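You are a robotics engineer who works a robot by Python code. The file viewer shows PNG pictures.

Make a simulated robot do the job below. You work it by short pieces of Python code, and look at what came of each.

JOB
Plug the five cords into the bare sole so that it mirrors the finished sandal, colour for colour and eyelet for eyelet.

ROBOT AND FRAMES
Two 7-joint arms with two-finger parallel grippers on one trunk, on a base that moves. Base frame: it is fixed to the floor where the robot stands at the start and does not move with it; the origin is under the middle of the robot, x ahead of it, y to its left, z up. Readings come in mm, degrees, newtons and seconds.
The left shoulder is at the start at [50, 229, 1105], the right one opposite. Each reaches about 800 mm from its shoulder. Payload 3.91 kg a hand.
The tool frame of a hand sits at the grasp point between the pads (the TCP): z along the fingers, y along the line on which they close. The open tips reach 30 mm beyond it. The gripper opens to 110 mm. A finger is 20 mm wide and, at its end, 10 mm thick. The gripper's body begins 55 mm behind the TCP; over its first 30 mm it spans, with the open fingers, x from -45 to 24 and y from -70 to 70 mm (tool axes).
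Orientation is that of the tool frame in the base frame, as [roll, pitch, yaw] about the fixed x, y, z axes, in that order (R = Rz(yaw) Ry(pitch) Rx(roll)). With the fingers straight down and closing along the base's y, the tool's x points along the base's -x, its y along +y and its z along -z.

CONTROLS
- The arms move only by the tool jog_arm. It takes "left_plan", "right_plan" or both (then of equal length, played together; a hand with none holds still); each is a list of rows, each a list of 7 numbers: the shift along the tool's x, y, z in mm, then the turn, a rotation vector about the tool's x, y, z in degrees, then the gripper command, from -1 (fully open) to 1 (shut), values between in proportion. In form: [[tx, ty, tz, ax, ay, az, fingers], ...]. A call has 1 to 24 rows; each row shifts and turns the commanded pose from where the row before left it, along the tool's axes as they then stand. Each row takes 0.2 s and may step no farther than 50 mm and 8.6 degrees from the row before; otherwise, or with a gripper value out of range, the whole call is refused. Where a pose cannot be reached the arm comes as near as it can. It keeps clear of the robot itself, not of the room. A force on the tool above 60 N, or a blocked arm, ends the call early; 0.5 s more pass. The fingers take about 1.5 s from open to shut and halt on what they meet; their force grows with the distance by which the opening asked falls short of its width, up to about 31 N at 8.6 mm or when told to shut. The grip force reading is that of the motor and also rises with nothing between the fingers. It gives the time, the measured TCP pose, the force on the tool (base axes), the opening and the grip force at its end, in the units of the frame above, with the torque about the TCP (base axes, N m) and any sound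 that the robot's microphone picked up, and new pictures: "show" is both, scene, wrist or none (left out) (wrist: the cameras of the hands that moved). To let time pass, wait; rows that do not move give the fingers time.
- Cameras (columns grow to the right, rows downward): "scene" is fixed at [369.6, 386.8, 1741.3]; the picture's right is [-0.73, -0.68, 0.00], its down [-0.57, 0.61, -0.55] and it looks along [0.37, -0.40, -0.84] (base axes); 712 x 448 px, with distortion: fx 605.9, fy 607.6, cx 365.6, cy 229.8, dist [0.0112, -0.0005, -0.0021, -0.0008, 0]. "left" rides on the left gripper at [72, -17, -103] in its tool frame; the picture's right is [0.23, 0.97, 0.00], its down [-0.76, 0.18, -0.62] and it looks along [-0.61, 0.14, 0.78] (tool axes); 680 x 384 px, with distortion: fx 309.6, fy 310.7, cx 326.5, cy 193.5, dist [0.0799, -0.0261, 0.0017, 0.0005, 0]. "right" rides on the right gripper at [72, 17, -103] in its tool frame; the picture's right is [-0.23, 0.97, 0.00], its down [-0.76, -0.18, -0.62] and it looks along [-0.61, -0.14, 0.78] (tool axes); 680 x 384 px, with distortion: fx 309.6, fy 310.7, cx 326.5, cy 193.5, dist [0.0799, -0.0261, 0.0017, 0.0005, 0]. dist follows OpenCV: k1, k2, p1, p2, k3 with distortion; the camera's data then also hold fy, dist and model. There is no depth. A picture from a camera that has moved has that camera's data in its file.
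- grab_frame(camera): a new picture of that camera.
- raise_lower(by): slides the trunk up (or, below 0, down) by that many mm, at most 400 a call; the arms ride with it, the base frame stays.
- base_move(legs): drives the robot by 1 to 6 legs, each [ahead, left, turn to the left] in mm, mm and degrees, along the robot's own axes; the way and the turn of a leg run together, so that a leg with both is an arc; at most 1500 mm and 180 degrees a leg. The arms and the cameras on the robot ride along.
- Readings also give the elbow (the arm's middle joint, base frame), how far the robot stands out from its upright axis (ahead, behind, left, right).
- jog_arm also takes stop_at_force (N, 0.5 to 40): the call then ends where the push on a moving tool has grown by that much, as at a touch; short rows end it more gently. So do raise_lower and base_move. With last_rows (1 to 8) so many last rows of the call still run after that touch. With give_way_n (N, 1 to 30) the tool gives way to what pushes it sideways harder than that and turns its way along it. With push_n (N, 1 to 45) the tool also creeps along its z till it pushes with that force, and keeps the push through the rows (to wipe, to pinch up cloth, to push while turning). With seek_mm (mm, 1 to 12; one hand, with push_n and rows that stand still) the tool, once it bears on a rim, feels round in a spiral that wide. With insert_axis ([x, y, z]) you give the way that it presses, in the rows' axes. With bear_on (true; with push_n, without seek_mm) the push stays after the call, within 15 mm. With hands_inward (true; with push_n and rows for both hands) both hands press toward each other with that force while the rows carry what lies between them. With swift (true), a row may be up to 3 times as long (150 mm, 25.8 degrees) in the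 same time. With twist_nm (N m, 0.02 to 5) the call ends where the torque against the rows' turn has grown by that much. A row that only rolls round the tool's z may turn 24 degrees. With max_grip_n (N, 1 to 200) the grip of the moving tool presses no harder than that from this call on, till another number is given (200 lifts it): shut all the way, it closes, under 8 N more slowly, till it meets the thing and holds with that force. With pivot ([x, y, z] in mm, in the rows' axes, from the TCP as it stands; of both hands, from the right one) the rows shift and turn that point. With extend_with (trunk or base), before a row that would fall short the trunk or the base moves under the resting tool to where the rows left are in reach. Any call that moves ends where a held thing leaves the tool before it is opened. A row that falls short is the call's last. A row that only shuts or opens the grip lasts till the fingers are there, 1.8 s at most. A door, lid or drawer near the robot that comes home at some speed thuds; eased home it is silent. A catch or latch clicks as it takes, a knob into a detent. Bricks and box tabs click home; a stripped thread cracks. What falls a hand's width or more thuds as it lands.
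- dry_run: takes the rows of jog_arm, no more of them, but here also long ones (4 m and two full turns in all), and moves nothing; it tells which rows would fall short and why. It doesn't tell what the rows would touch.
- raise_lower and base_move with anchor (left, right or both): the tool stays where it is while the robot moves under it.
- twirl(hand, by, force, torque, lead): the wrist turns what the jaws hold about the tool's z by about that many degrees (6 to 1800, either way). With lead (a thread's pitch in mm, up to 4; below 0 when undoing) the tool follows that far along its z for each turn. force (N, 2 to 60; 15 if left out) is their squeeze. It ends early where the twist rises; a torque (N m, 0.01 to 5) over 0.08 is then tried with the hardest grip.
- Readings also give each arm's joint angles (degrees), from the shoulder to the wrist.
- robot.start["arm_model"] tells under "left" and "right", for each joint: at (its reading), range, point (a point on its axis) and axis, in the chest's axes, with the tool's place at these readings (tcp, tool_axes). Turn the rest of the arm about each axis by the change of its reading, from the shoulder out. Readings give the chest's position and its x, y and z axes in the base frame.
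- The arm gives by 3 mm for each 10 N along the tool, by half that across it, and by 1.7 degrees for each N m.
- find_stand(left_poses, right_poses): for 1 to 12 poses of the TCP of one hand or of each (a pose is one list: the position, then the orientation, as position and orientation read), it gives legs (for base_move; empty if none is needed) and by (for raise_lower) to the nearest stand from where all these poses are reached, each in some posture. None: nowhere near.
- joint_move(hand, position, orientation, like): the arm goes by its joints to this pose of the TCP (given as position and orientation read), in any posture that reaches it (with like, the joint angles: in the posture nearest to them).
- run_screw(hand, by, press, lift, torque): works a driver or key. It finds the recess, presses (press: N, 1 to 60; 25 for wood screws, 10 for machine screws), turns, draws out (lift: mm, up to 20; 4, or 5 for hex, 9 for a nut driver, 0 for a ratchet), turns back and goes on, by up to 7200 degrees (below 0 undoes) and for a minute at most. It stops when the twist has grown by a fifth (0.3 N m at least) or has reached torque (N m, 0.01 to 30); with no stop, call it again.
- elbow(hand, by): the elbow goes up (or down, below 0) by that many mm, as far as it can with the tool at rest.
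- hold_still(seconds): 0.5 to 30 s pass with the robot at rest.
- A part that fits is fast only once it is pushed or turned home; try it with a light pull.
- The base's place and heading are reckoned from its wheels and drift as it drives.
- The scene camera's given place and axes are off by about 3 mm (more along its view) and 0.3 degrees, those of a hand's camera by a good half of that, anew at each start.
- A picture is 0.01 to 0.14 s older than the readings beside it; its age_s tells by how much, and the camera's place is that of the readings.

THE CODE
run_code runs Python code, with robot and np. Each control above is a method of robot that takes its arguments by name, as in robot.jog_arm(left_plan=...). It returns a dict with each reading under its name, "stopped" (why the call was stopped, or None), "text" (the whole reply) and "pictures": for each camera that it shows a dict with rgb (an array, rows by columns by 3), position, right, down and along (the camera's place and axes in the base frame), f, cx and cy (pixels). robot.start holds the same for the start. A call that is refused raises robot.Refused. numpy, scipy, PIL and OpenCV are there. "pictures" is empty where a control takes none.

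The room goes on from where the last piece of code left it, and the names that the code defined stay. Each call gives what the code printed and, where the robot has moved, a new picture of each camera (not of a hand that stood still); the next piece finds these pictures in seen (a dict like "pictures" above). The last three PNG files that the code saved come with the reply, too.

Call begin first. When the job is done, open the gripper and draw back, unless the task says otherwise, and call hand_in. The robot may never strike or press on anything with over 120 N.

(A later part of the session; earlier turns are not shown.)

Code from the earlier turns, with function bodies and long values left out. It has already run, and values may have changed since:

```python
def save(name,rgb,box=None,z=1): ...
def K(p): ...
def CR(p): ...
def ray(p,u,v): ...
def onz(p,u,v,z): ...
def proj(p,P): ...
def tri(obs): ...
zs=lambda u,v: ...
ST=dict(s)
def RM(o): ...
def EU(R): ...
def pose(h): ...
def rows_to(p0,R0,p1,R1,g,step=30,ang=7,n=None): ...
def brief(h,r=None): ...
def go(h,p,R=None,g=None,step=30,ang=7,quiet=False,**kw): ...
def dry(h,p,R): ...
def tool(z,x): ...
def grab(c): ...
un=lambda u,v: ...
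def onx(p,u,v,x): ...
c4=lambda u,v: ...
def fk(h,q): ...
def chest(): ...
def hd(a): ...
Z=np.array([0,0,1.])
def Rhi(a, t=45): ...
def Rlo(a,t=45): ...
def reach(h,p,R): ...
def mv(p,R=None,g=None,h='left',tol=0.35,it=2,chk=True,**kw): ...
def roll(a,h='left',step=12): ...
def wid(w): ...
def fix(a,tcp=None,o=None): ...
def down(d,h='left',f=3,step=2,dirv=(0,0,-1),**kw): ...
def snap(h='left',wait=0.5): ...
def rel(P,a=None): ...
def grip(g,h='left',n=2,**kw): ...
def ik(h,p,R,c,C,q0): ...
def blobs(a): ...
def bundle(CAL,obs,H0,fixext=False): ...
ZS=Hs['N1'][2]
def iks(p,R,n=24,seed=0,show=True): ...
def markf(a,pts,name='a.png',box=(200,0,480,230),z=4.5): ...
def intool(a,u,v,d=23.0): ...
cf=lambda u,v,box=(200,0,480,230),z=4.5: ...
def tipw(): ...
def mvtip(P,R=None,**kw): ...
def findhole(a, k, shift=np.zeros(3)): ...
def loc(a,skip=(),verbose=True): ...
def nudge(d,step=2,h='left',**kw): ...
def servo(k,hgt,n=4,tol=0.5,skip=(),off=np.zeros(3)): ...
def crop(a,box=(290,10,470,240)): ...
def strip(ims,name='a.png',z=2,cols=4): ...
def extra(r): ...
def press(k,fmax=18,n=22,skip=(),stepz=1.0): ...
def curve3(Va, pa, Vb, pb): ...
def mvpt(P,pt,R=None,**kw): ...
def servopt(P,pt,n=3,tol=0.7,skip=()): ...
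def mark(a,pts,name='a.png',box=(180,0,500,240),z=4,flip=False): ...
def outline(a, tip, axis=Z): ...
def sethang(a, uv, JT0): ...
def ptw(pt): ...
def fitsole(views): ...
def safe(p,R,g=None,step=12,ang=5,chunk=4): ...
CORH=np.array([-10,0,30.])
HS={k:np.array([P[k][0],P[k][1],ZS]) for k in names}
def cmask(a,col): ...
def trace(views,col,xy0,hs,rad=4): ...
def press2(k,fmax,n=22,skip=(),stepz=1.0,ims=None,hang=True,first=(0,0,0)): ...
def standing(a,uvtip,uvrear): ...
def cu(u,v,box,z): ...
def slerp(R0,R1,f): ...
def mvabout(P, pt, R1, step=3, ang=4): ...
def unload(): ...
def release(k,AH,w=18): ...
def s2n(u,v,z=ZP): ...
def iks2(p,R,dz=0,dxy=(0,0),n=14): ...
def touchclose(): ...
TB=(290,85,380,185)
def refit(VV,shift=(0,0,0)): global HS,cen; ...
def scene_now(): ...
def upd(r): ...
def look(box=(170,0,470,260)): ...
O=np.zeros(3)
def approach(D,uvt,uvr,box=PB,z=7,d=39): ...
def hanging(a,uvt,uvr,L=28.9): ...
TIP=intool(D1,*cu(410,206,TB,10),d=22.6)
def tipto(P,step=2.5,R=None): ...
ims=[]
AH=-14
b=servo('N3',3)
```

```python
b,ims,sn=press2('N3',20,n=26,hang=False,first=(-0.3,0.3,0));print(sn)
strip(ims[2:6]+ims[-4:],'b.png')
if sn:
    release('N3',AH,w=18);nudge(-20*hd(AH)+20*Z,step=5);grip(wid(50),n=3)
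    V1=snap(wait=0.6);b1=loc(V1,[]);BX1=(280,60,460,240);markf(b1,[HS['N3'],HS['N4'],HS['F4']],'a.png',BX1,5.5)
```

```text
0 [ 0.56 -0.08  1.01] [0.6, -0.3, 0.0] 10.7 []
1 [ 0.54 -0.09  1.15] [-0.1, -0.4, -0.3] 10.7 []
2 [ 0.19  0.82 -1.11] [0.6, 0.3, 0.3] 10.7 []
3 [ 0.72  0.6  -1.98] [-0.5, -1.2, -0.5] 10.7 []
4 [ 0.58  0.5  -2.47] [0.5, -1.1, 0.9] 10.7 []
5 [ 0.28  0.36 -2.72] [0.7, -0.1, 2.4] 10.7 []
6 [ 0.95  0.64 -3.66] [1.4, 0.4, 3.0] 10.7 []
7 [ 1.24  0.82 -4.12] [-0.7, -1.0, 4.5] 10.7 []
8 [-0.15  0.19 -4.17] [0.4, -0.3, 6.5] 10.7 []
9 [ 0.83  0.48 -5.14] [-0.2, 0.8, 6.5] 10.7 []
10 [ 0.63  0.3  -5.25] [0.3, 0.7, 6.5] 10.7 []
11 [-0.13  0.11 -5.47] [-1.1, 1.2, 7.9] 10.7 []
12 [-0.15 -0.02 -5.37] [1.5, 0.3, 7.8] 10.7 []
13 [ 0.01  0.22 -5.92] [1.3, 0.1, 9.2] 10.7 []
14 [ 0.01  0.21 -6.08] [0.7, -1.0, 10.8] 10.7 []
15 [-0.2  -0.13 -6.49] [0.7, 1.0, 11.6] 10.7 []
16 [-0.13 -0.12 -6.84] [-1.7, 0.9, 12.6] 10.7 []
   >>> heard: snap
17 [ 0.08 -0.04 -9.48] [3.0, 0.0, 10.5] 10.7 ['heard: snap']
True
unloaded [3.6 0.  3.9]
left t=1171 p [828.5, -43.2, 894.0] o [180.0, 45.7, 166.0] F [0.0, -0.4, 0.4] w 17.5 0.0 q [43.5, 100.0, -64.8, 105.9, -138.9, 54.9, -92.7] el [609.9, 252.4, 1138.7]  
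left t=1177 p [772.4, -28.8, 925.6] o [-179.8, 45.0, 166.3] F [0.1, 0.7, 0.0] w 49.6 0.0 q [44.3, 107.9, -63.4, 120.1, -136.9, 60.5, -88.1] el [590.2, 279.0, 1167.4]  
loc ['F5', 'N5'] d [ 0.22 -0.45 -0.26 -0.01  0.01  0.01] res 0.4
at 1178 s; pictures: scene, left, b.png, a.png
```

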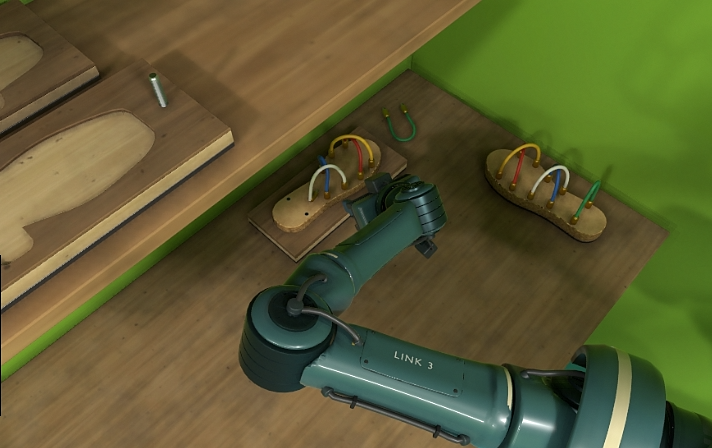

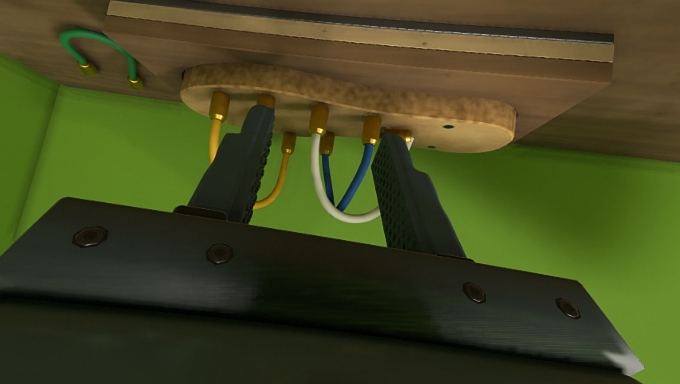

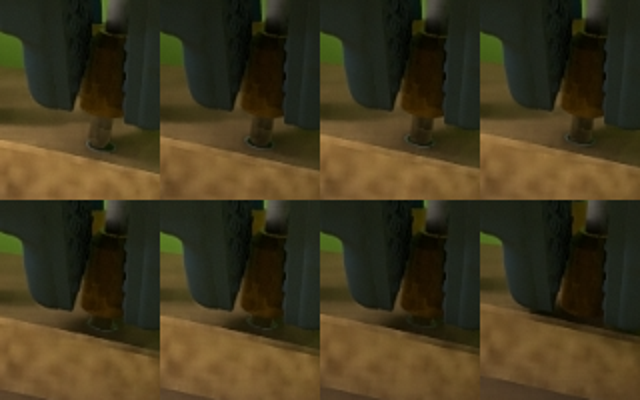

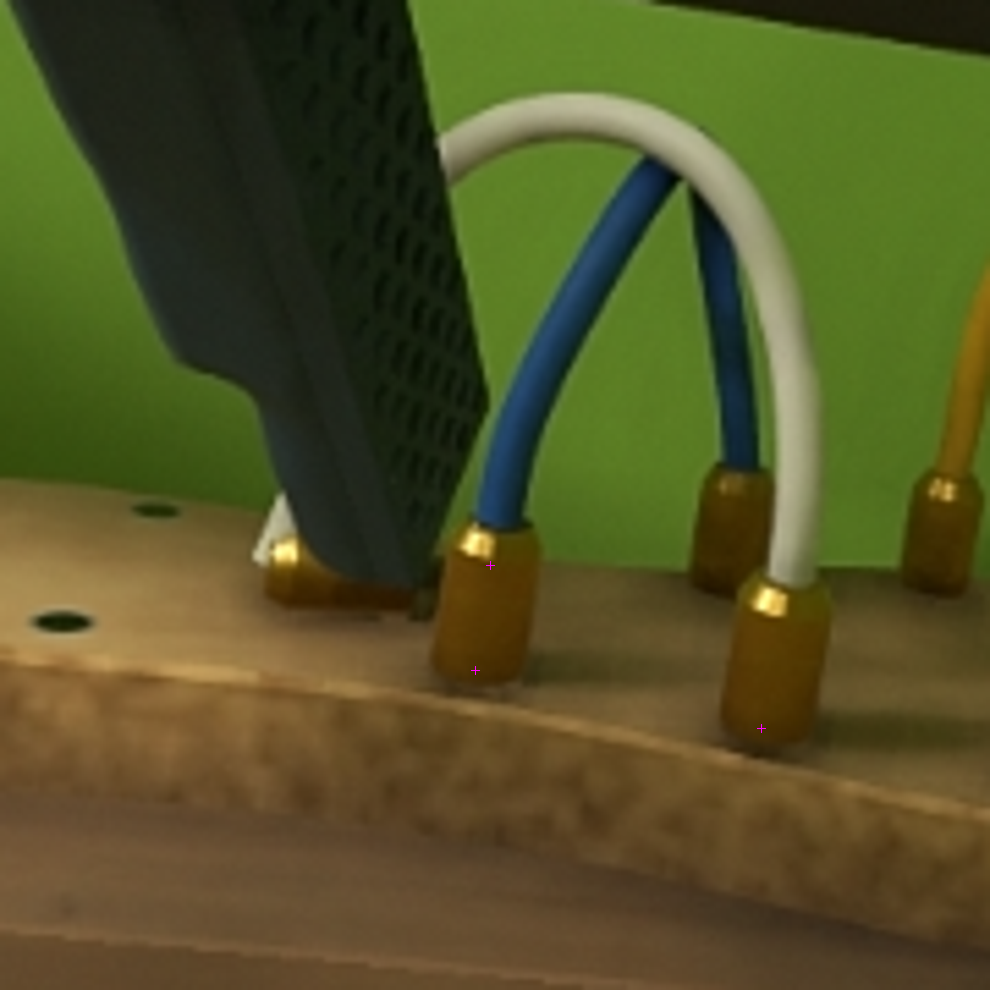

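```python
safe([770,30,960],Rlo(-20),g=wid(70))
V1=snap(wait=0.6);b1=loc(V1,[])
safe([770,40,990],Rlo(-20),g=wid(60))
roll(-180)
safe([845,45,975],Rhi(-40,35))
V2=snap(wait=0.7);b2=loc(V2,[]);BX=(260,0,440,180);mark(b2,[HS['N4'],HS['F3'],HS['F4'],HS['N3']],'a.png',BX,5.5)
BX1=(240,20,420,200);markf(b1,[HS['N3'],HS['N4'],HS['F4']],'b.png',BX1,5.5)
```

```text
left t=1180 p [769.1, 29.0, 958.5] o [-179.8, 45.3, 160.1] F [0.1, -0.4, 0.3] w 69.8 0.1 q [46.5, 124.6, -68.6, 124.9, -130.6, 44.3, -97.3] el [533.9, 323.5, 1221.6]  
loc ['F4', 'F5', 'N5'] d [ 0.48  0.23  0.38 -0.01 -0.01  0.03] res 0.4
left t=1181 p [772.2, 41.9, 991.8] o [179.9, 44.6, 159.9] F [-0.3, -0.1, -0.2] w 59.7 0.1 q [45.1, 129.9, -64.1, 124.6, -120.9, 42.8, -104.5] el [514.9, 330.2, 1241.8]  
left t=1185 p [770.1, 41.2, 990.8] o [-179.6, -44.6, -20.2] F [0.4, -0.3, 0.0] w 59.7 0.1 q [88.2, 122.4, -85.4, 124.6, -124.3, 65.2, 58.1] el [525.7, 362.3, 1111.2]  
left t=1187 p [846.1, 45.2, 974.3] o [179.9, -35.1, -40.1] F [-0.1, -1.4, 0.2] w 59.7 0.1 q [86.5, 114.8, -84.1, 97.0, -95.1, 58.1, 12.3] el [557.9, 334.5, 1116.0]  
loc ['F4', 'F5', 'N5'] d [-0.78  0.33  0.12  0.    0.01  0.03] res 0.3
at 1188 s; pictures: scene, left, a.png, b.png
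```

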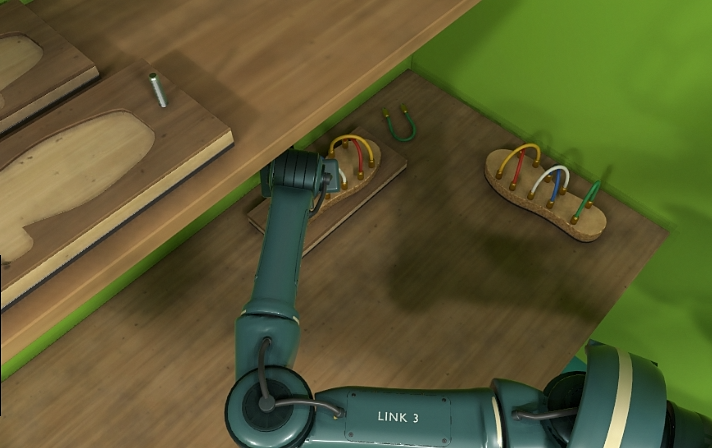

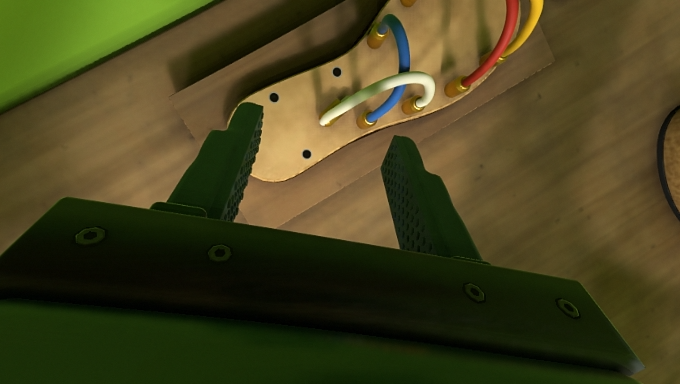

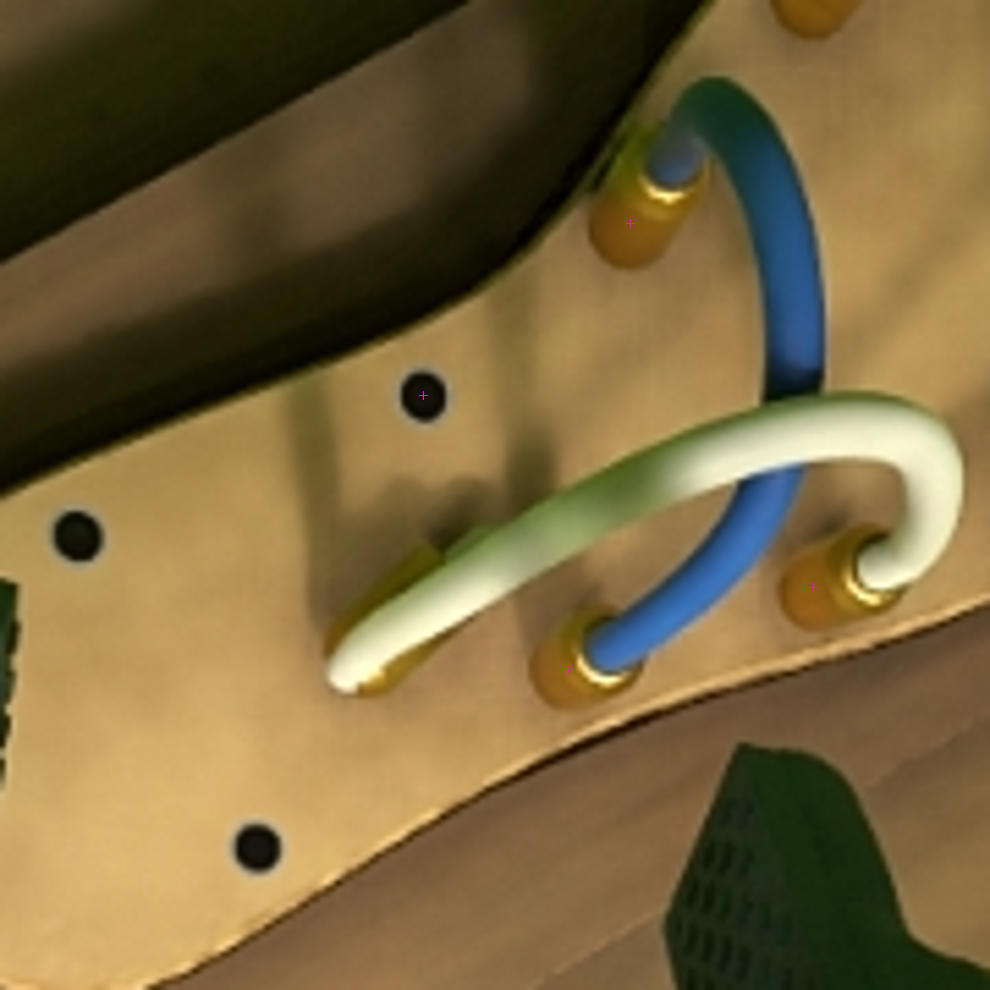

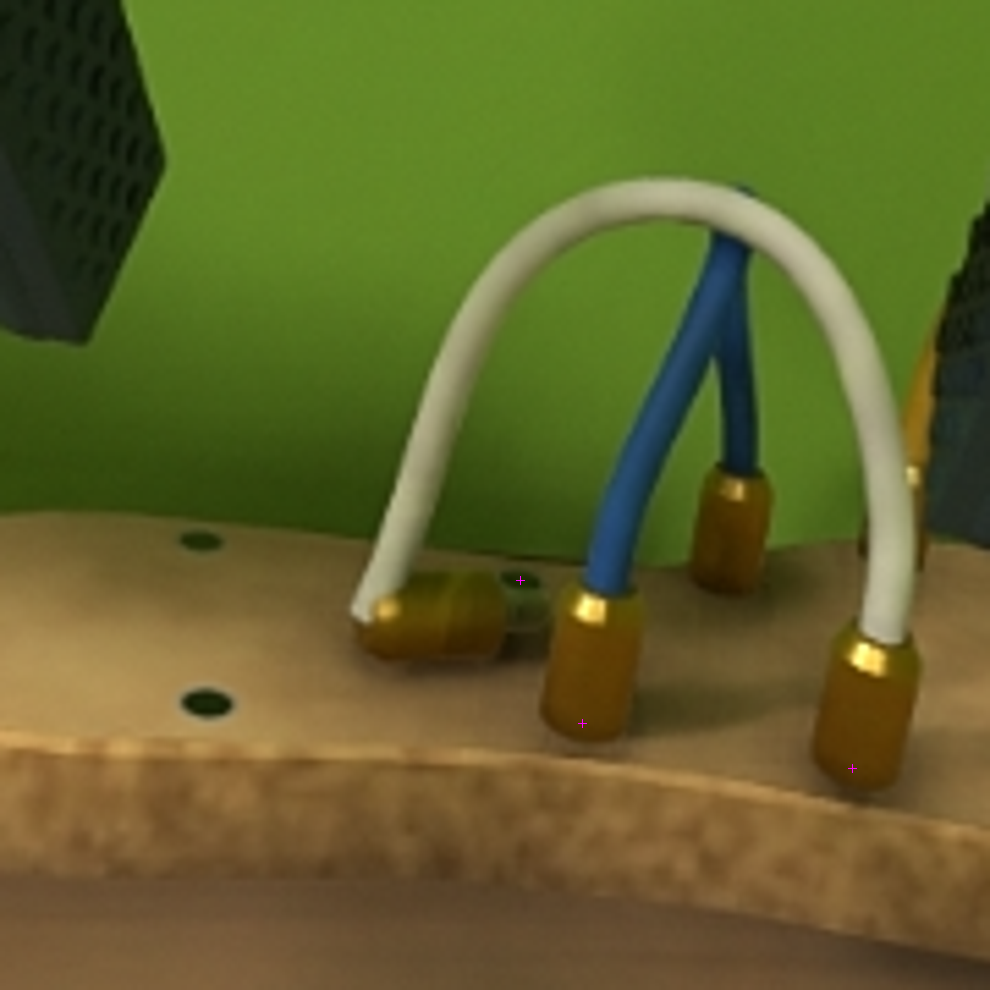

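```python
re=onz(b2,*cu(348,680,BX,5.5),ZS+6);tp=onz(b2,*cu(497,533,BX,5.5),ZS+6);print(re,tp,np.linalg.norm(tp-re),np.degrees(np.arctan2(*(tp-re)[[1,0]])))
print(onz(b1,*cf(362,622,BX1,5.5),ZS+6),onz(b1,*cf(545,606,BX1,5.5),ZS+6))
AP=-64;M=(re+8*hd(-76))*[1,1,0];T=M-18.5*hd(AP)
safe(T-42*hd(AP)+(ZS+80)*Z,Rhi(AP),g=wid(24))
safe(T-26*hd(AP)+(ZS+36)*Z,Rhi(AP),step=6)
b=servopt(T-22*hd(AP)+(ZS+33)*Z,O,1,0.6)
a=snap(wait=0.5);b=loc(a,[])
BX=(270,40,420,190);mark(b,[tp,re,b['tcp']*[1,1,0]+38*hd(AP)+(ZS+6)*Z],'a.png',BX,7)
```

```text
[870.92  17.01 870.51] [878.15  -9.92 870.51] 27.886836401245667 -74.9601385722465
[869.78  17.76 870.51] [878.5  -10.   870.51]
left t=1190 p [846.9, 63.8, 946.0] o [179.9, -45.2, -63.8] F [0.1, -0.3, 0.6] w 23.7 0.0 q [97.6, 119.9, -96.8, 89.0, -69.6, 50.3, -35.2] el [540.3, 354.0, 1082.3]  
left t=1193 p [852.9, 48.1, 899.3] o [-179.7, -44.6, -64.7] F [0.8, -0.3, -0.7] w 23.7 0.1 q [102.7, 116.9, -108.6, 85.9, -69.2, 43.8, -38.5] el [551.0, 339.3, 1076.8]  
err [ 2.89 -3.69 -2.24] F [0.4, 0.6, -0.7]
err [-0.1  -0.07  0.14] F [0.9, 0.4, -0.5]
loc ['F4', 'F5', 'N5'] d [ 0.67  2.11 -0.18  0.01  0.01  0.08] res 0.3
at 1195 s; pictures: scene, left, a.png
```

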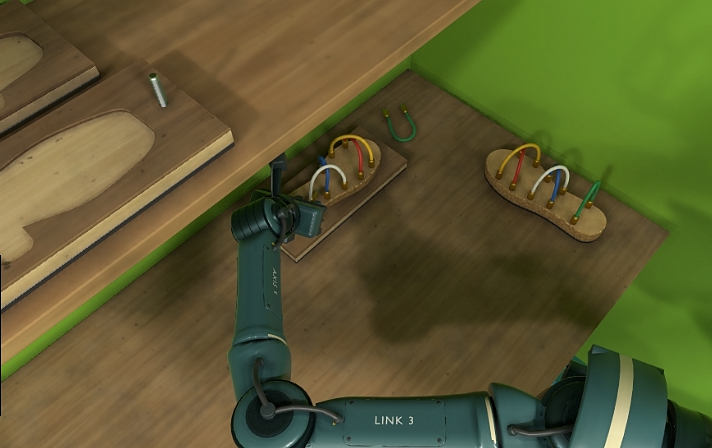

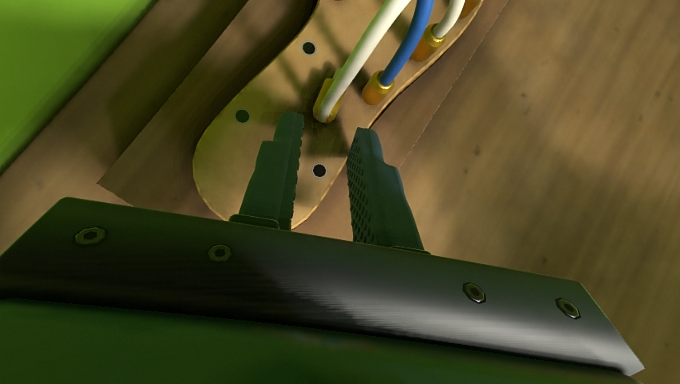

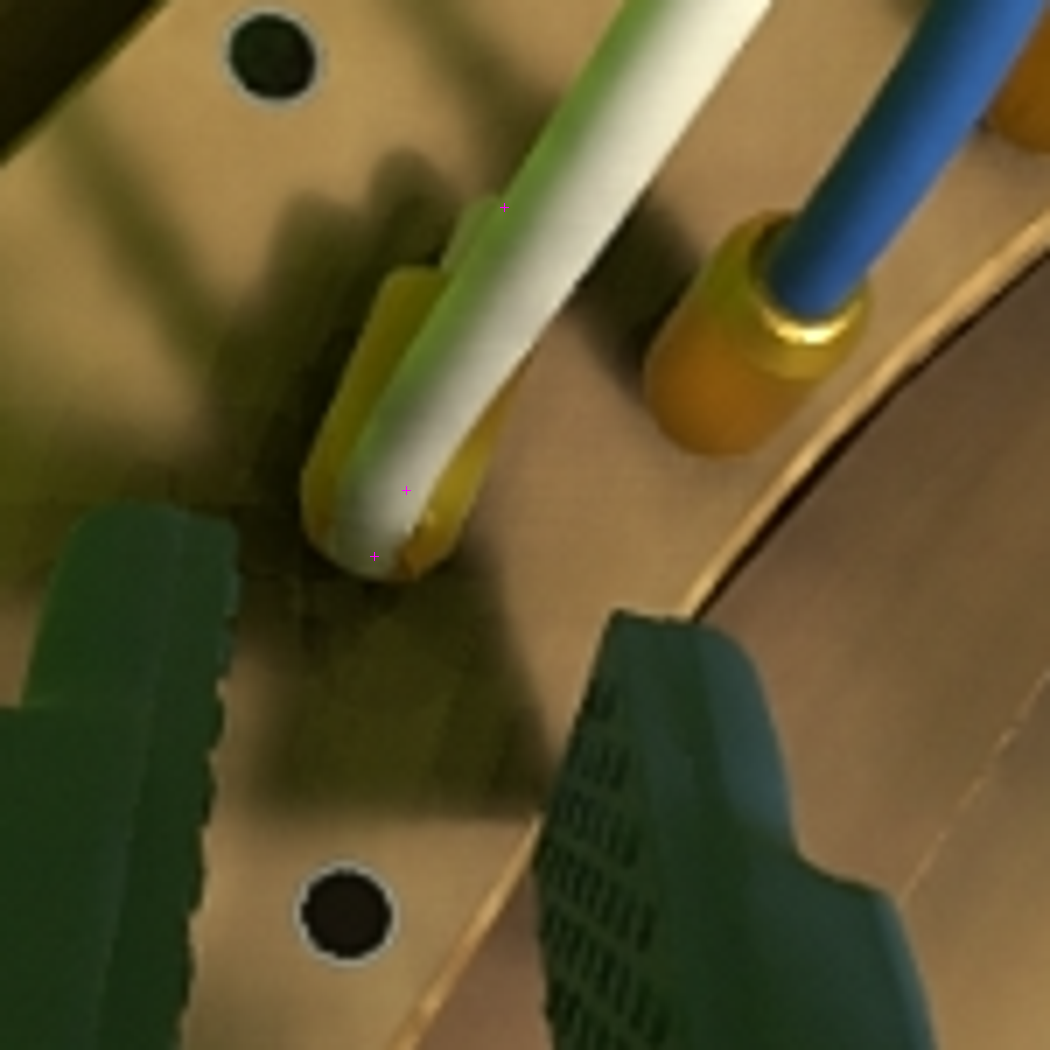

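```python
grip(wid(21),n=2)
mvabout(ptw(O)+21.5*hd(AP)+0.7*hd(AP+90)-3.3*Z,O,Rhi(AP),step=2)
ims=[];BL=(200,0,520,240);look(BL)
grip(wid(16),n=2);grip(wid(6),n=3);look(BL)
JB=np.array([-8.8,0.5,23.6]);Jw=ptw(JB);print(Jw)
nudge(3*Z,step=1.5)
mvabout([876,21,Jw[2]+3],JB,Rhi(-38),step=2,ang=3);look(BL)
mvabout([881,21,Jw[2]+3],JB,Rhi(-8),step=2,ang=3);look(BL)
save('a.png',np.vstack([np.hstack(ims[:2]),np.hstack(ims[2:])]),z=2)
```

```text
left t=1196 p [854.5, 43.8, 897.4] o [-179.7, -44.8, -64.7] F [-0.6, -0.2, -0.1] w 20.7 0.0 q [102.9, 116.0, -109.2, 85.1, -68.9, 43.3, -38.7] el [554.6, 336.9, 1077.8]  
left t=1199 p [866.3, 26.0, 895.1] o [179.7, -45.3, -63.9] F [-1.0, 1.6, 1.6] w 20.7 0.0 q [103.3, 112.1, -111.3, 82.2, -67.2, 41.1, -38.2] el [567.3, 321.4, 1076.3]  
  F [-1.6, 1.7, 2.8] 20.7
left t=1200 p [867.1, 25.4, 893.5] o [179.7, -45.3, -63.9] F [0.9, 0.6, -0.6] w 15.6 0.0 q [103.5, 111.9, -111.6, 82.0, -67.0, 40.9, -38.4] el [568.6, 318.2, 1079.1]  
left t=1201 p [867.1, 25.5, 893.4] o [179.7, -45.3, -63.9] F [0.0, 0.2, -0.5] w 10.9 18.1 q [103.5, 111.9, -111.6, 82.0, -67.0, 40.9, -38.4] el [568.6, 318.2, 1079.1]  
  F [0.0, -0.5, 0.7] 10.9
[871.2   15.62 870.65]
left t=1205 p [867.5, 29.2, 898.0] o [-179.9, -44.9, -37.8] F [0.4, 0.2, -0.3] w 10.9 18.1 q [90.8, 112.8, -104.8, 95.6, -109.7, 33.3, 24.9] el [565.0, 326.5, 1105.8]  
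  F [0.7, -1.0, -0.9] 10.9
left t=1208 p [870.4, 23.0, 898.0] o [-179.6, -45.2, -8.2] F [-0.3, 0.6, 1.2] w 10.9 17.7 q [93.7, 105.1, -107.3, 99.8, -138.0, 56.6, 74.3] el [586.9, 292.4, 1102.3]  
  F [-1.3, -0.2, 0.5] 10.9
at 1209 s; pictures: scene, left, a.png
```

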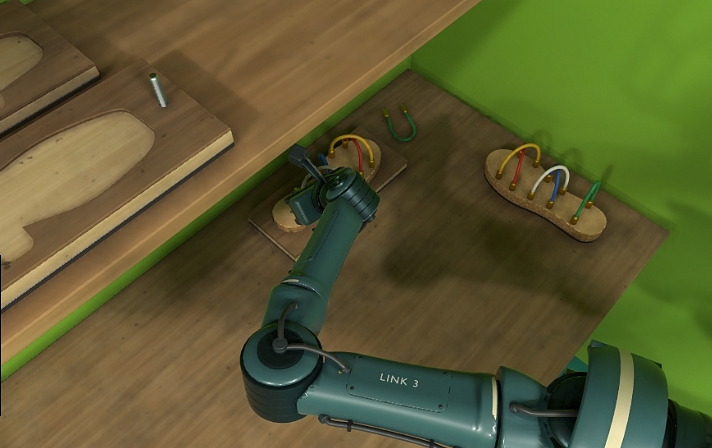

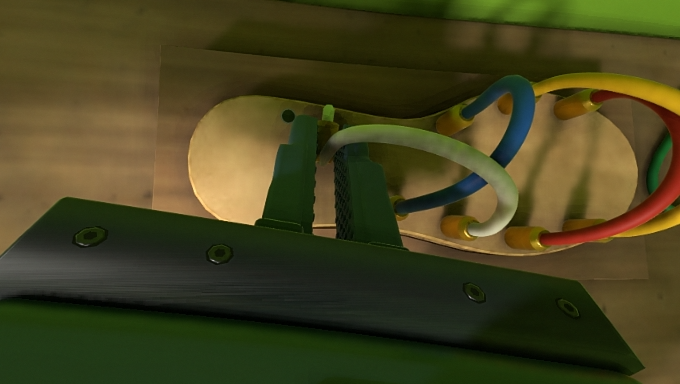

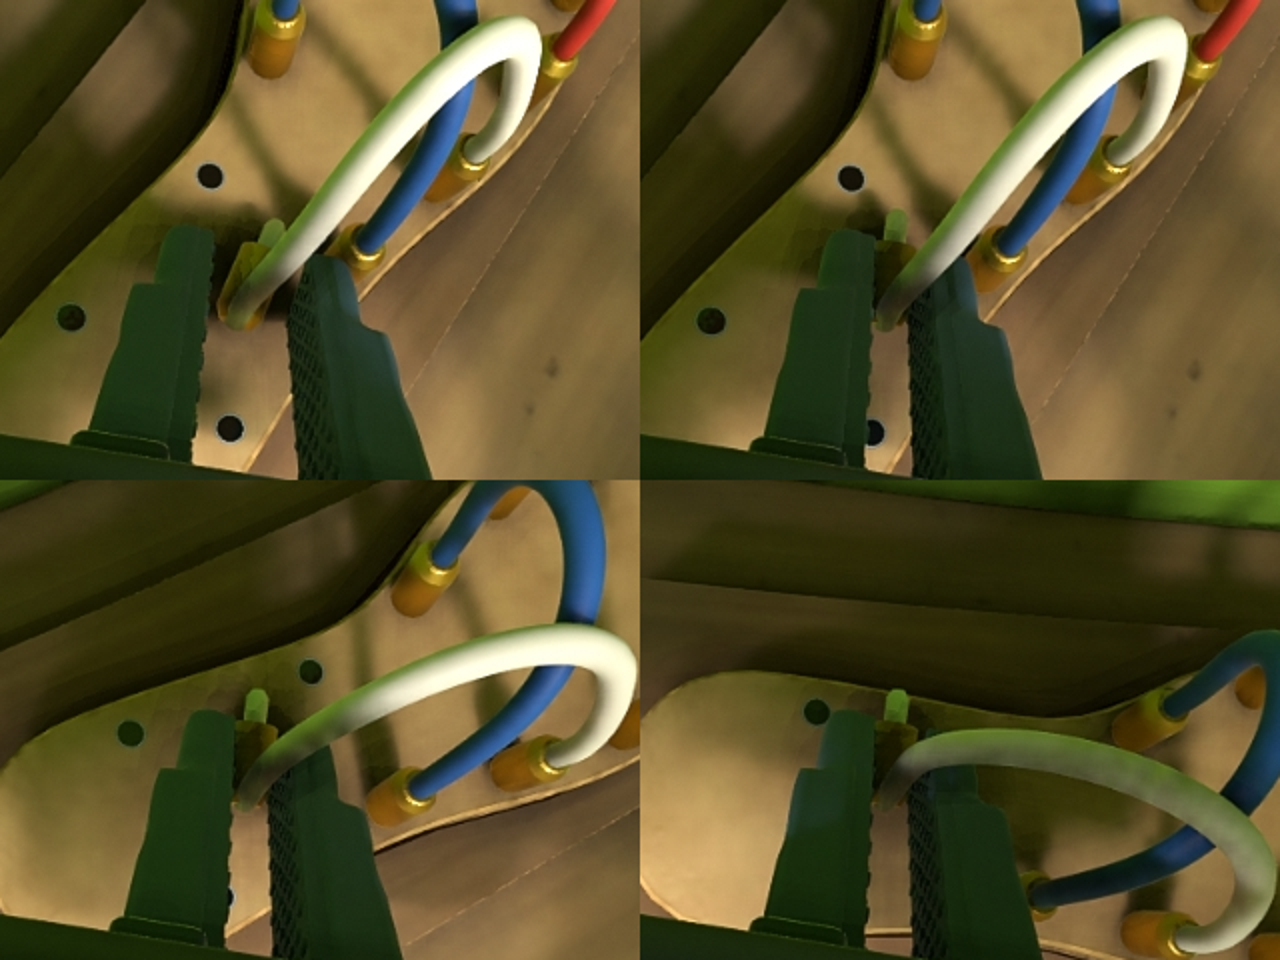

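```python
ims=[];BL=(240,40,480,220)
mvabout([880,21,Jw[2]+2.5],JB,Rhi(2),step=2,ang=3)
nudge(-2.6*Z,step=1);print(ST['left_force'],ptw(JB))
grip(wid(15),n=2);look(BL);grip(wid(22),n=2);look(BL)
upd(robot.hold_still(seconds=1.5));look(BL)
nudge(-28*hd(2)+10*Z,step=3);nudge(45*hd(90)+15*Z,step=6)
V1=look(BL);b1=loc(V1,[])
save('a.png',np.vstack([np.hstack(ims[:2]),np.hstack(ims[2:])]),z=2.6)
```

```text
left t=1210 p [869.4, 21.3, 895.9] o [-179.7, -45.1, 2.0] F [-0.1, -0.1, -0.3] w 10.9 17.7 q [93.3, 101.0, -107.6, 98.7, -139.6, 65.1, 85.1] el [599.3, 275.8, 1103.6]  
[0.0, 0.0, 3.8] [879.9   21.31 872.64]
left t=1212 p [869.7, 21.2, 891.7] o [179.8, -45.1, 2.3] F [-0.1, 1.2, 2.4] w 15.0 0.2 q [93.1, 101.0, -107.9, 98.6, -139.7, 64.5, 85.6] el [599.3, 275.8, 1103.6]  
  F [0.0, 1.4, 3.1] 15.0
left t=1213 p [869.4, 21.5, 891.7] o [-179.9, -45.1, 2.2] F [0.6, 1.8, 2.7] w 22.0 0.1 q [93.0, 101.0, -107.9, 98.6, -139.7, 64.7, 85.5] el [599.3, 275.8, 1103.6]  
  F [0.1, 0.8, 3.0] 22.0
  F [0.4, 0.8, 3.2] 22.0
  F [0.4, 0.0, 0.2] 21.8
loc ['F4', 'F5'] d [-1.94  2.52 -1.02 -0.01  0.02  0.06] res 0.8
at 1221 s; pictures: scene, left, a.png
```

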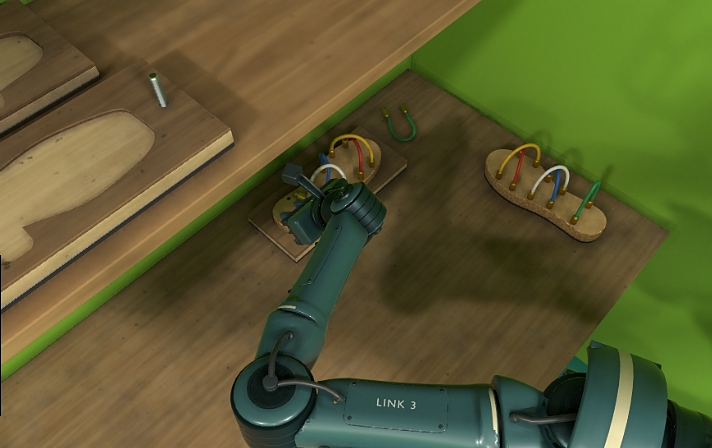

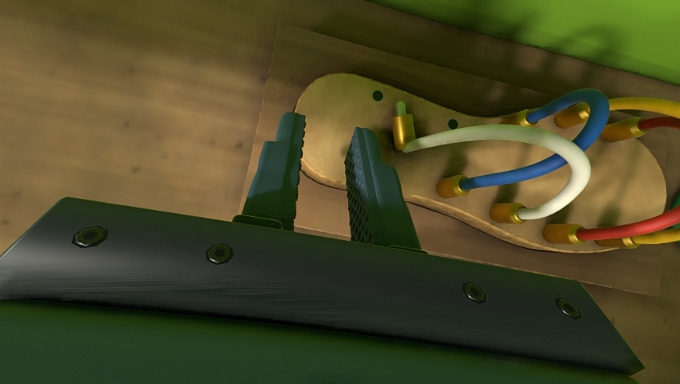

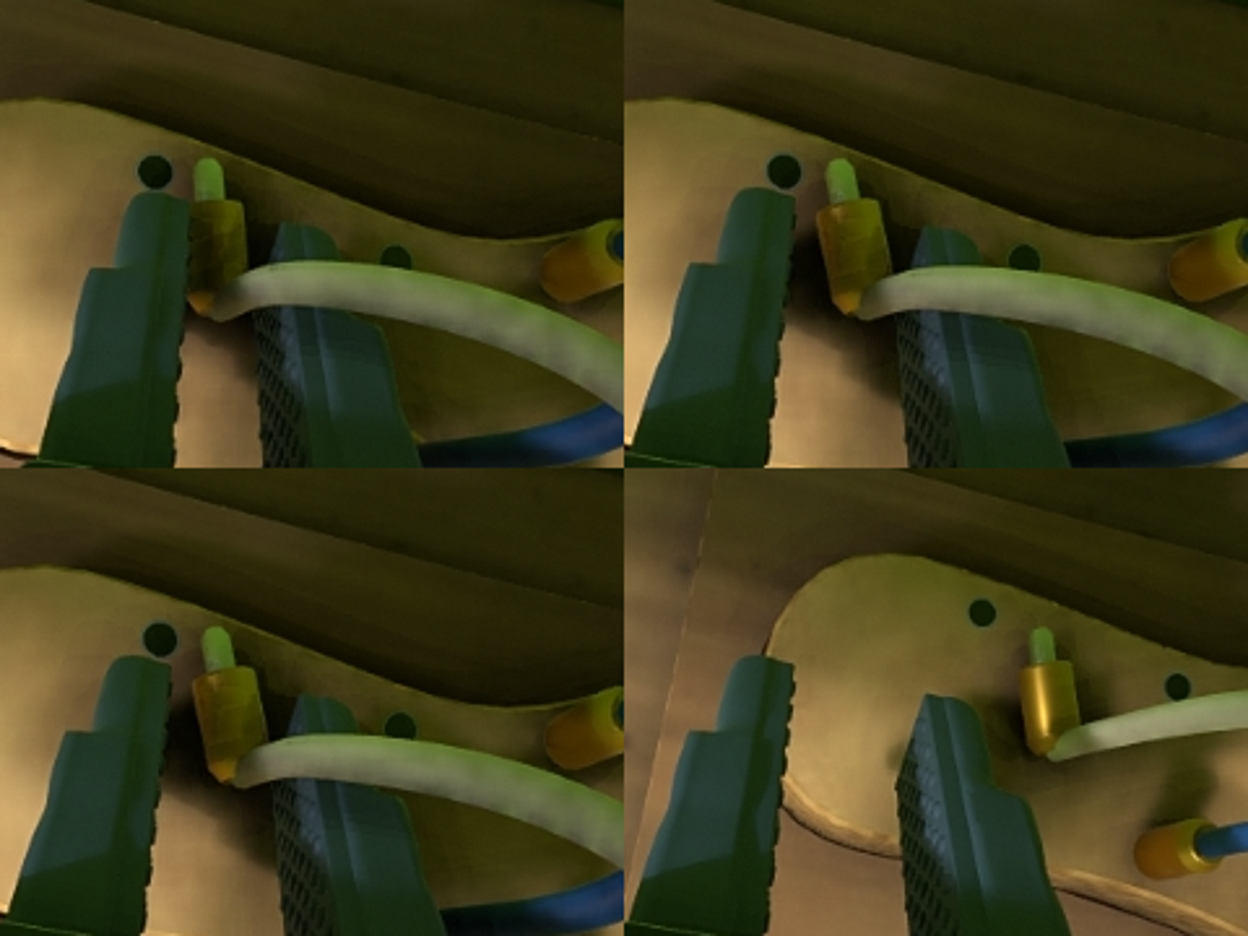

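```python
tp=onz(b1,400.7,101.2,ZS+6);re=onz(b1,405.5,150,ZS+6);ap=np.degrees(np.arctan2(*(tp-re)[[1,0]]));print(tp,re,np.linalg.norm(tp-re),ap)
AP=7;R=Rhi(AP,14);Jp=re*[1,1,0];ims=[];BL=(220,60,520,280)
mvabout([900,66,ZS+32],CORH,R,step=6,ang=4);grip(wid(28),n=2)
C=Jp+22*hd(AP)+4*hd(AP+90)+(ZS+24)*Z
mvabout(C+[2,-2.5,0],CORH,R,step=4);b=servopt(C,CORH,1,0.7);look(BL)
mvabout(ptw(CORH)-19.5*Z-9*hd(AP),CORH,R,step=3);a=look(BL);b=loc(a,[]);print(b['tcp']+b['R']@CORH-Jp-ZS*Z)
save('a.png',np.hstack(ims),z=2.4)
```

```text
[901.61  25.77 870.51] [873.78  17.63 870.51] 28.995178212611293 16.312286622087573
left t=1222 p [901.6, 66.3, 927.4] o [179.9, -13.8, 7.1] F [-0.2, -0.7, 0.7] w 21.8 0.1 q [96.5, 94.4, -95.1, 66.6, -101.3, 81.7, 48.4] el [613.7, 242.4, 1108.8]  
left t=1223 p [901.5, 66.2, 927.5] o [179.9, -13.9, 7.0] F [0.2, 0.7, 0.4] w 28.1 0.1 q [96.5, 94.4, -95.1, 66.7, -101.4, 81.7, 48.5] el [613.7, 242.4, 1108.8]  
left t=1226 p [900.3, 23.2, 919.9] o [179.9, -13.9, 7.1] F [-0.5, -0.3, -0.4] w 28.1 0.0 q [94.3, 88.8, -95.6, 64.8, -100.4, 80.2, 52.6] el [627.8, 213.1, 1110.9]  
no holes
err [-2.79  1.18  0.13] F [0.3, 0.4, -0.3]
no holes
err [-0.2  -1.36 -0.17] F [0.3, -0.1, 0.0]
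  F [-0.6, -0.4, -0.1] 28.1
left t=1230 p [888.0, 23.0, 901.4] o [-179.7, -14.3, 7.1] F [0.5, 0.0, -0.1] w 28.1 0.1 q [92.0, 90.6, -96.8, 69.4, -100.4, 77.5, 56.0] el [622.2, 221.8, 1109.7]  
  F [-0.6, -0.5, -0.5] 28.1
loc ['F4', 'F5'] d [-0.92  2.25 -0.08  0.01  0.    0.02] res 0.2
[10.86  7.8   5.38]
at 1231 s; pictures: scene, left, a.png
```

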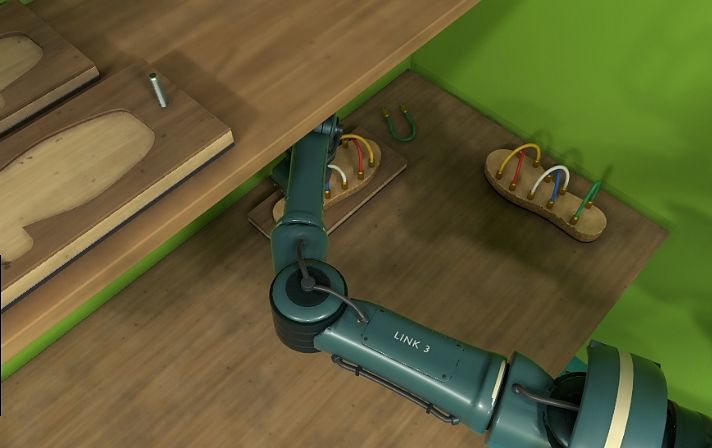

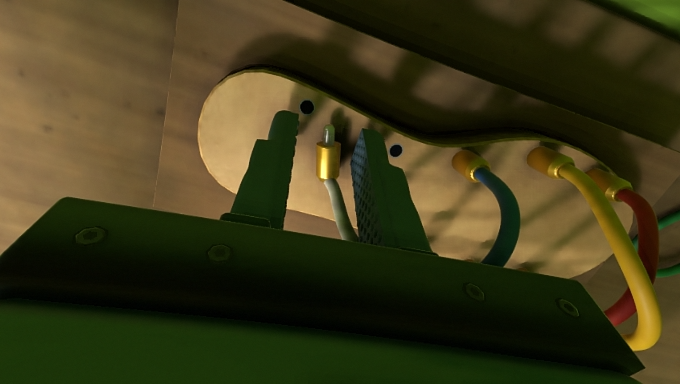

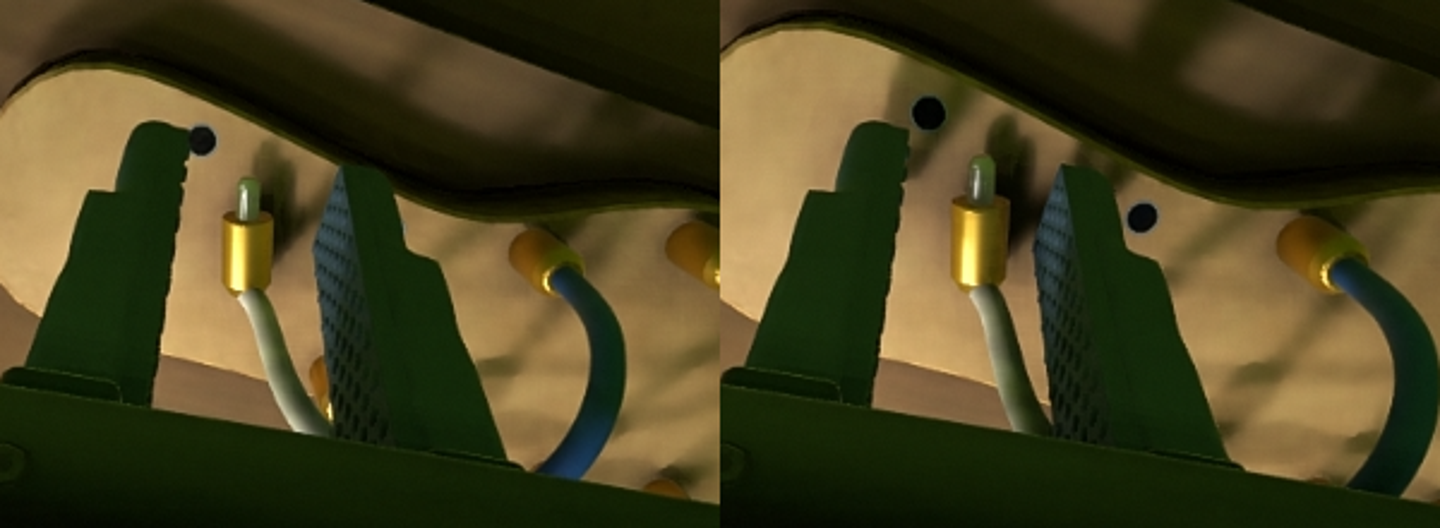

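```python
ims=[];BL=(220,40,520,260)
nudge(-2.3*Z-2*hd(AP+90)+2*hd(AP))
grip(wid(21),n=2);grip(wid(15.5),n=2)
C0=ptw(CORH)
for t,s in ((24,-2),(33,-4),(40,-7)):
    mvabout(C0+s*hd(AP),CORH,Rhi(AP,t),step=2,ang=2.5);a=look(BL)
save('a.png',np.hstack(ims),z=1.7)
```

```text
left t=1232 p [889.8, 21.9, 898.1] o [-179.7, -14.2, 7.1] F [-0.6, 0.9, 0.2] w 21.0 0.1 q [91.7, 89.9, -97.0, 68.4, -100.0, 77.0, 55.7] el [624.2, 220.1, 1107.9]  
left t=1233 p [889.8, 21.9, 898.1] o [-179.7, -14.2, 7.1] F [0.2, -0.2, -0.7] w 16.3 0.0 q [91.7, 90.0, -97.0, 68.4, -100.0, 77.0, 55.7] el [624.2, 220.1, 1107.9]  
left t=1234 p [883.8, 21.3, 899.9] o [179.9, -23.9, 7.3] F [-0.3, -0.1, 0.2] w 16.3 0.1 q [90.3, 94.4, -97.2, 80.2, -110.7, 72.3, 66.0] el [616.5, 242.3, 1106.4]  
  F [0.5, -0.4, 0.1] 16.3
left t=1236 p [873.8, 20.0, 895.3] o [179.9, -33.1, 6.8] F [-0.1, -0.5, -0.4] w 16.3 0.1 q [88.0, 97.2, -98.2, 89.4, -122.2, 69.1, 76.3] el [609.2, 255.8, 1108.4]  
  F [-0.2, 0.6, 0.2] 16.3
left t=1238 p [869.3, 18.0, 897.0] o [-179.8, -40.2, 6.9] F [0.7, 0.9, 0.1] w 16.3 0.0 q [87.0, 98.4, -98.9, 95.2, -131.5, 69.7, 84.0] el [608.9, 264.1, 1103.4]  
  F [-0.5, 0.3, 0.6] 16.3
at 1238 s; pictures: scene, left, a.png
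```

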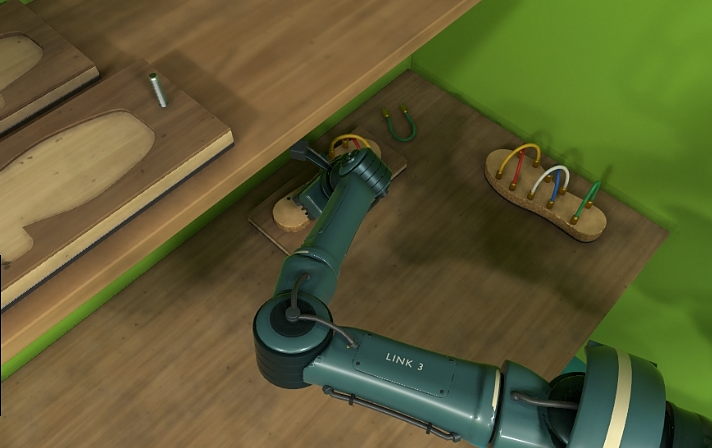

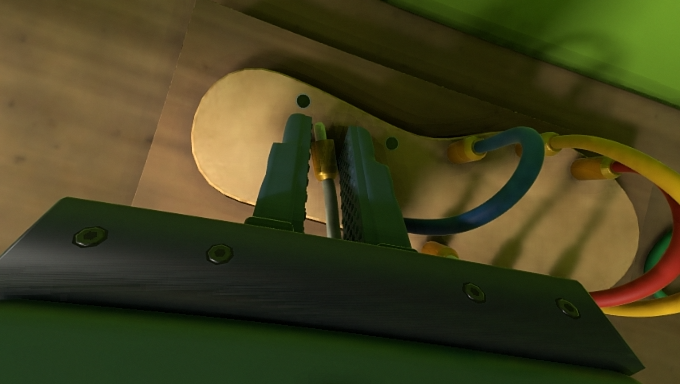

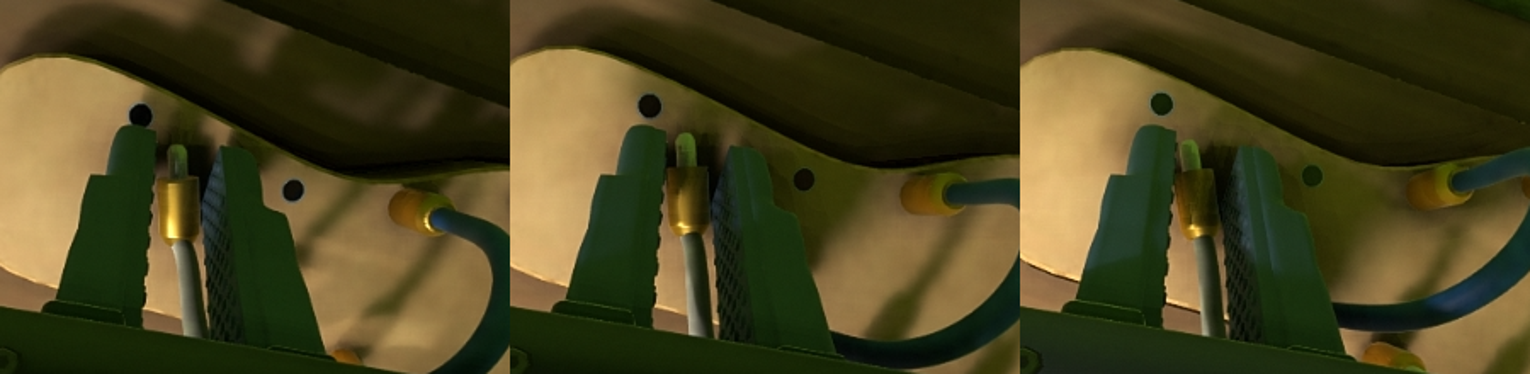

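```python
grip(wid(13),n=3)
mvabout(ptw(CORH)-9*hd(AP)-1.0*Z,CORH,Rhi(AP,45),step=1.5,ang=2)
a=snap(wait=0.6);b=loc(a,[]);print(b['tcp'][2]-ZS,a['tcp'][2]-ZS,ST['left_force'])
mark(b,[b['tcp']*[1,1,0]+39*hd(AP)+(ZS+6)*Z],'a.png',TB,10)
```

```text
left t=1239 p [869.3, 17.9, 897.2] o [-180.0, -40.2, 7.1] F [0.5, -0.3, 1.3] w 12.8 0.1 q [87.0, 98.5, -98.9, 95.3, -131.7, 69.5, 84.2] el [607.7, 262.6, 1104.9]  
left t=1241 p [858.3, 18.7, 893.3] o [-179.8, -45.0, 7.0] F [-0.6, 0.0, -0.4] w 12.8 0.0 q [85.4, 99.3, -100.2, 100.2, -138.8, 70.3, 91.0] el [604.7, 267.4, 1104.4]  
loc ['F4', 'F5'] d [-0.84  1.54 -0.1  -0.02  0.01  0.06] res 0.4
28.69288453897957 28.79352188406085 [0.6, -1.1, -1.0]
at 1242 s; pictures: scene, left, a.png
```

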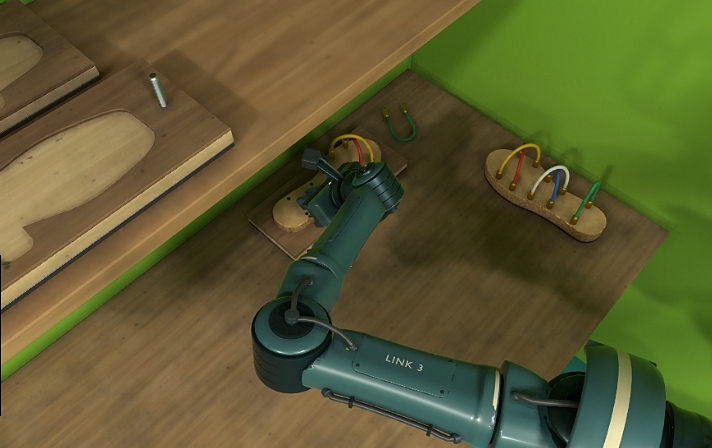

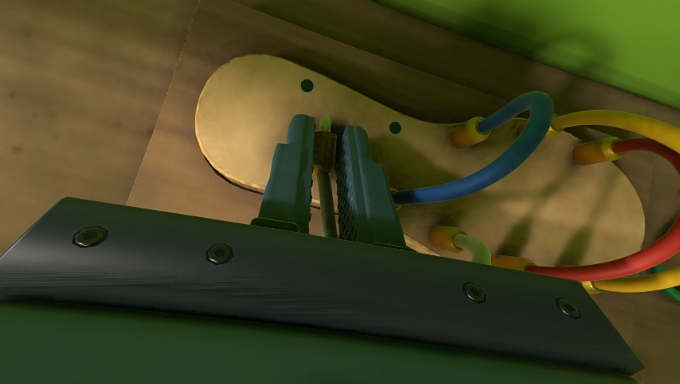

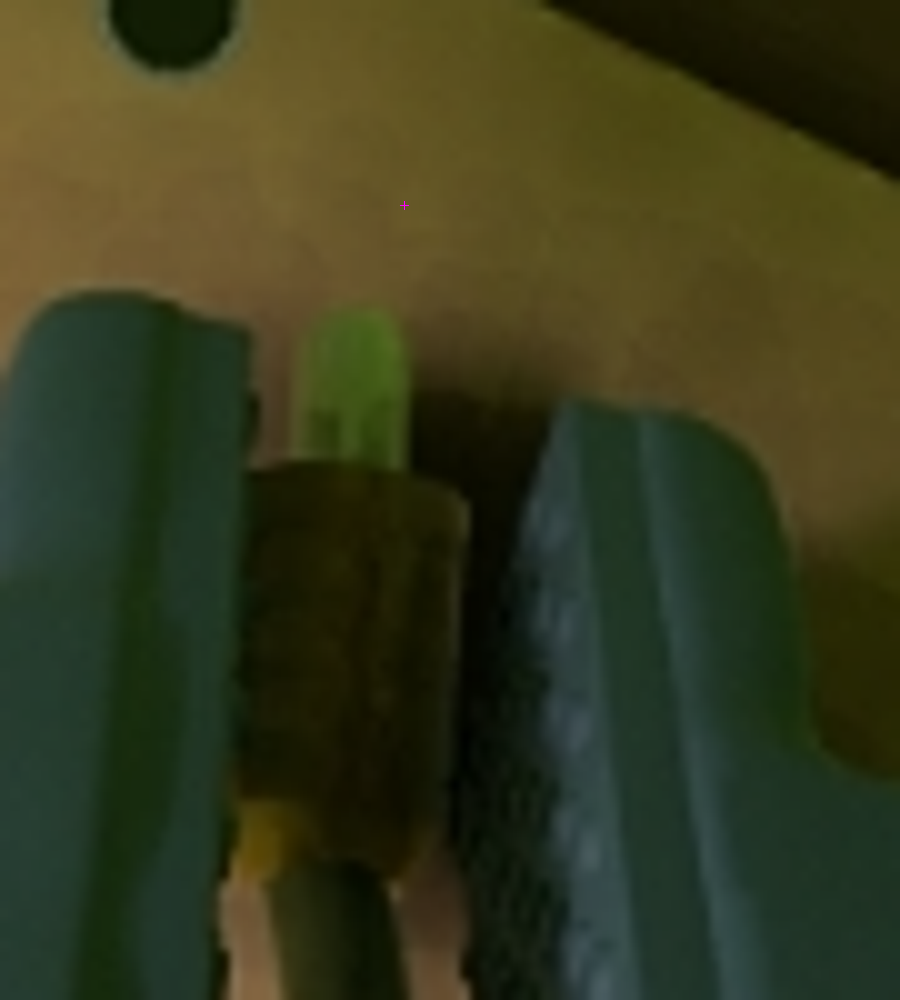

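```python
nudge(-5.5*hd(AP)+0.4*Z-0.8*hd(AP+90),step=1.5)
a=snap(wait=0.6);b=loc(a,[]);print(b['tcp']-ZS*Z,a['tcp'][2]-ZS,ST['left_force'])
mark(b,[b['tcp']*[1,1,0]+39*hd(AP)+(ZS+6)*Z],'a.png',TB,10)
```

```text
loc ['F4', 'F5'] d [-1.22  2.76 -0.66 -0.01  0.01  0.04] res 0.3
[852.78  18.26  29.34] 29.993521884060897 [-0.5, 0.6, -0.1]
at 1244 s; pictures: scene, left, a.png
```

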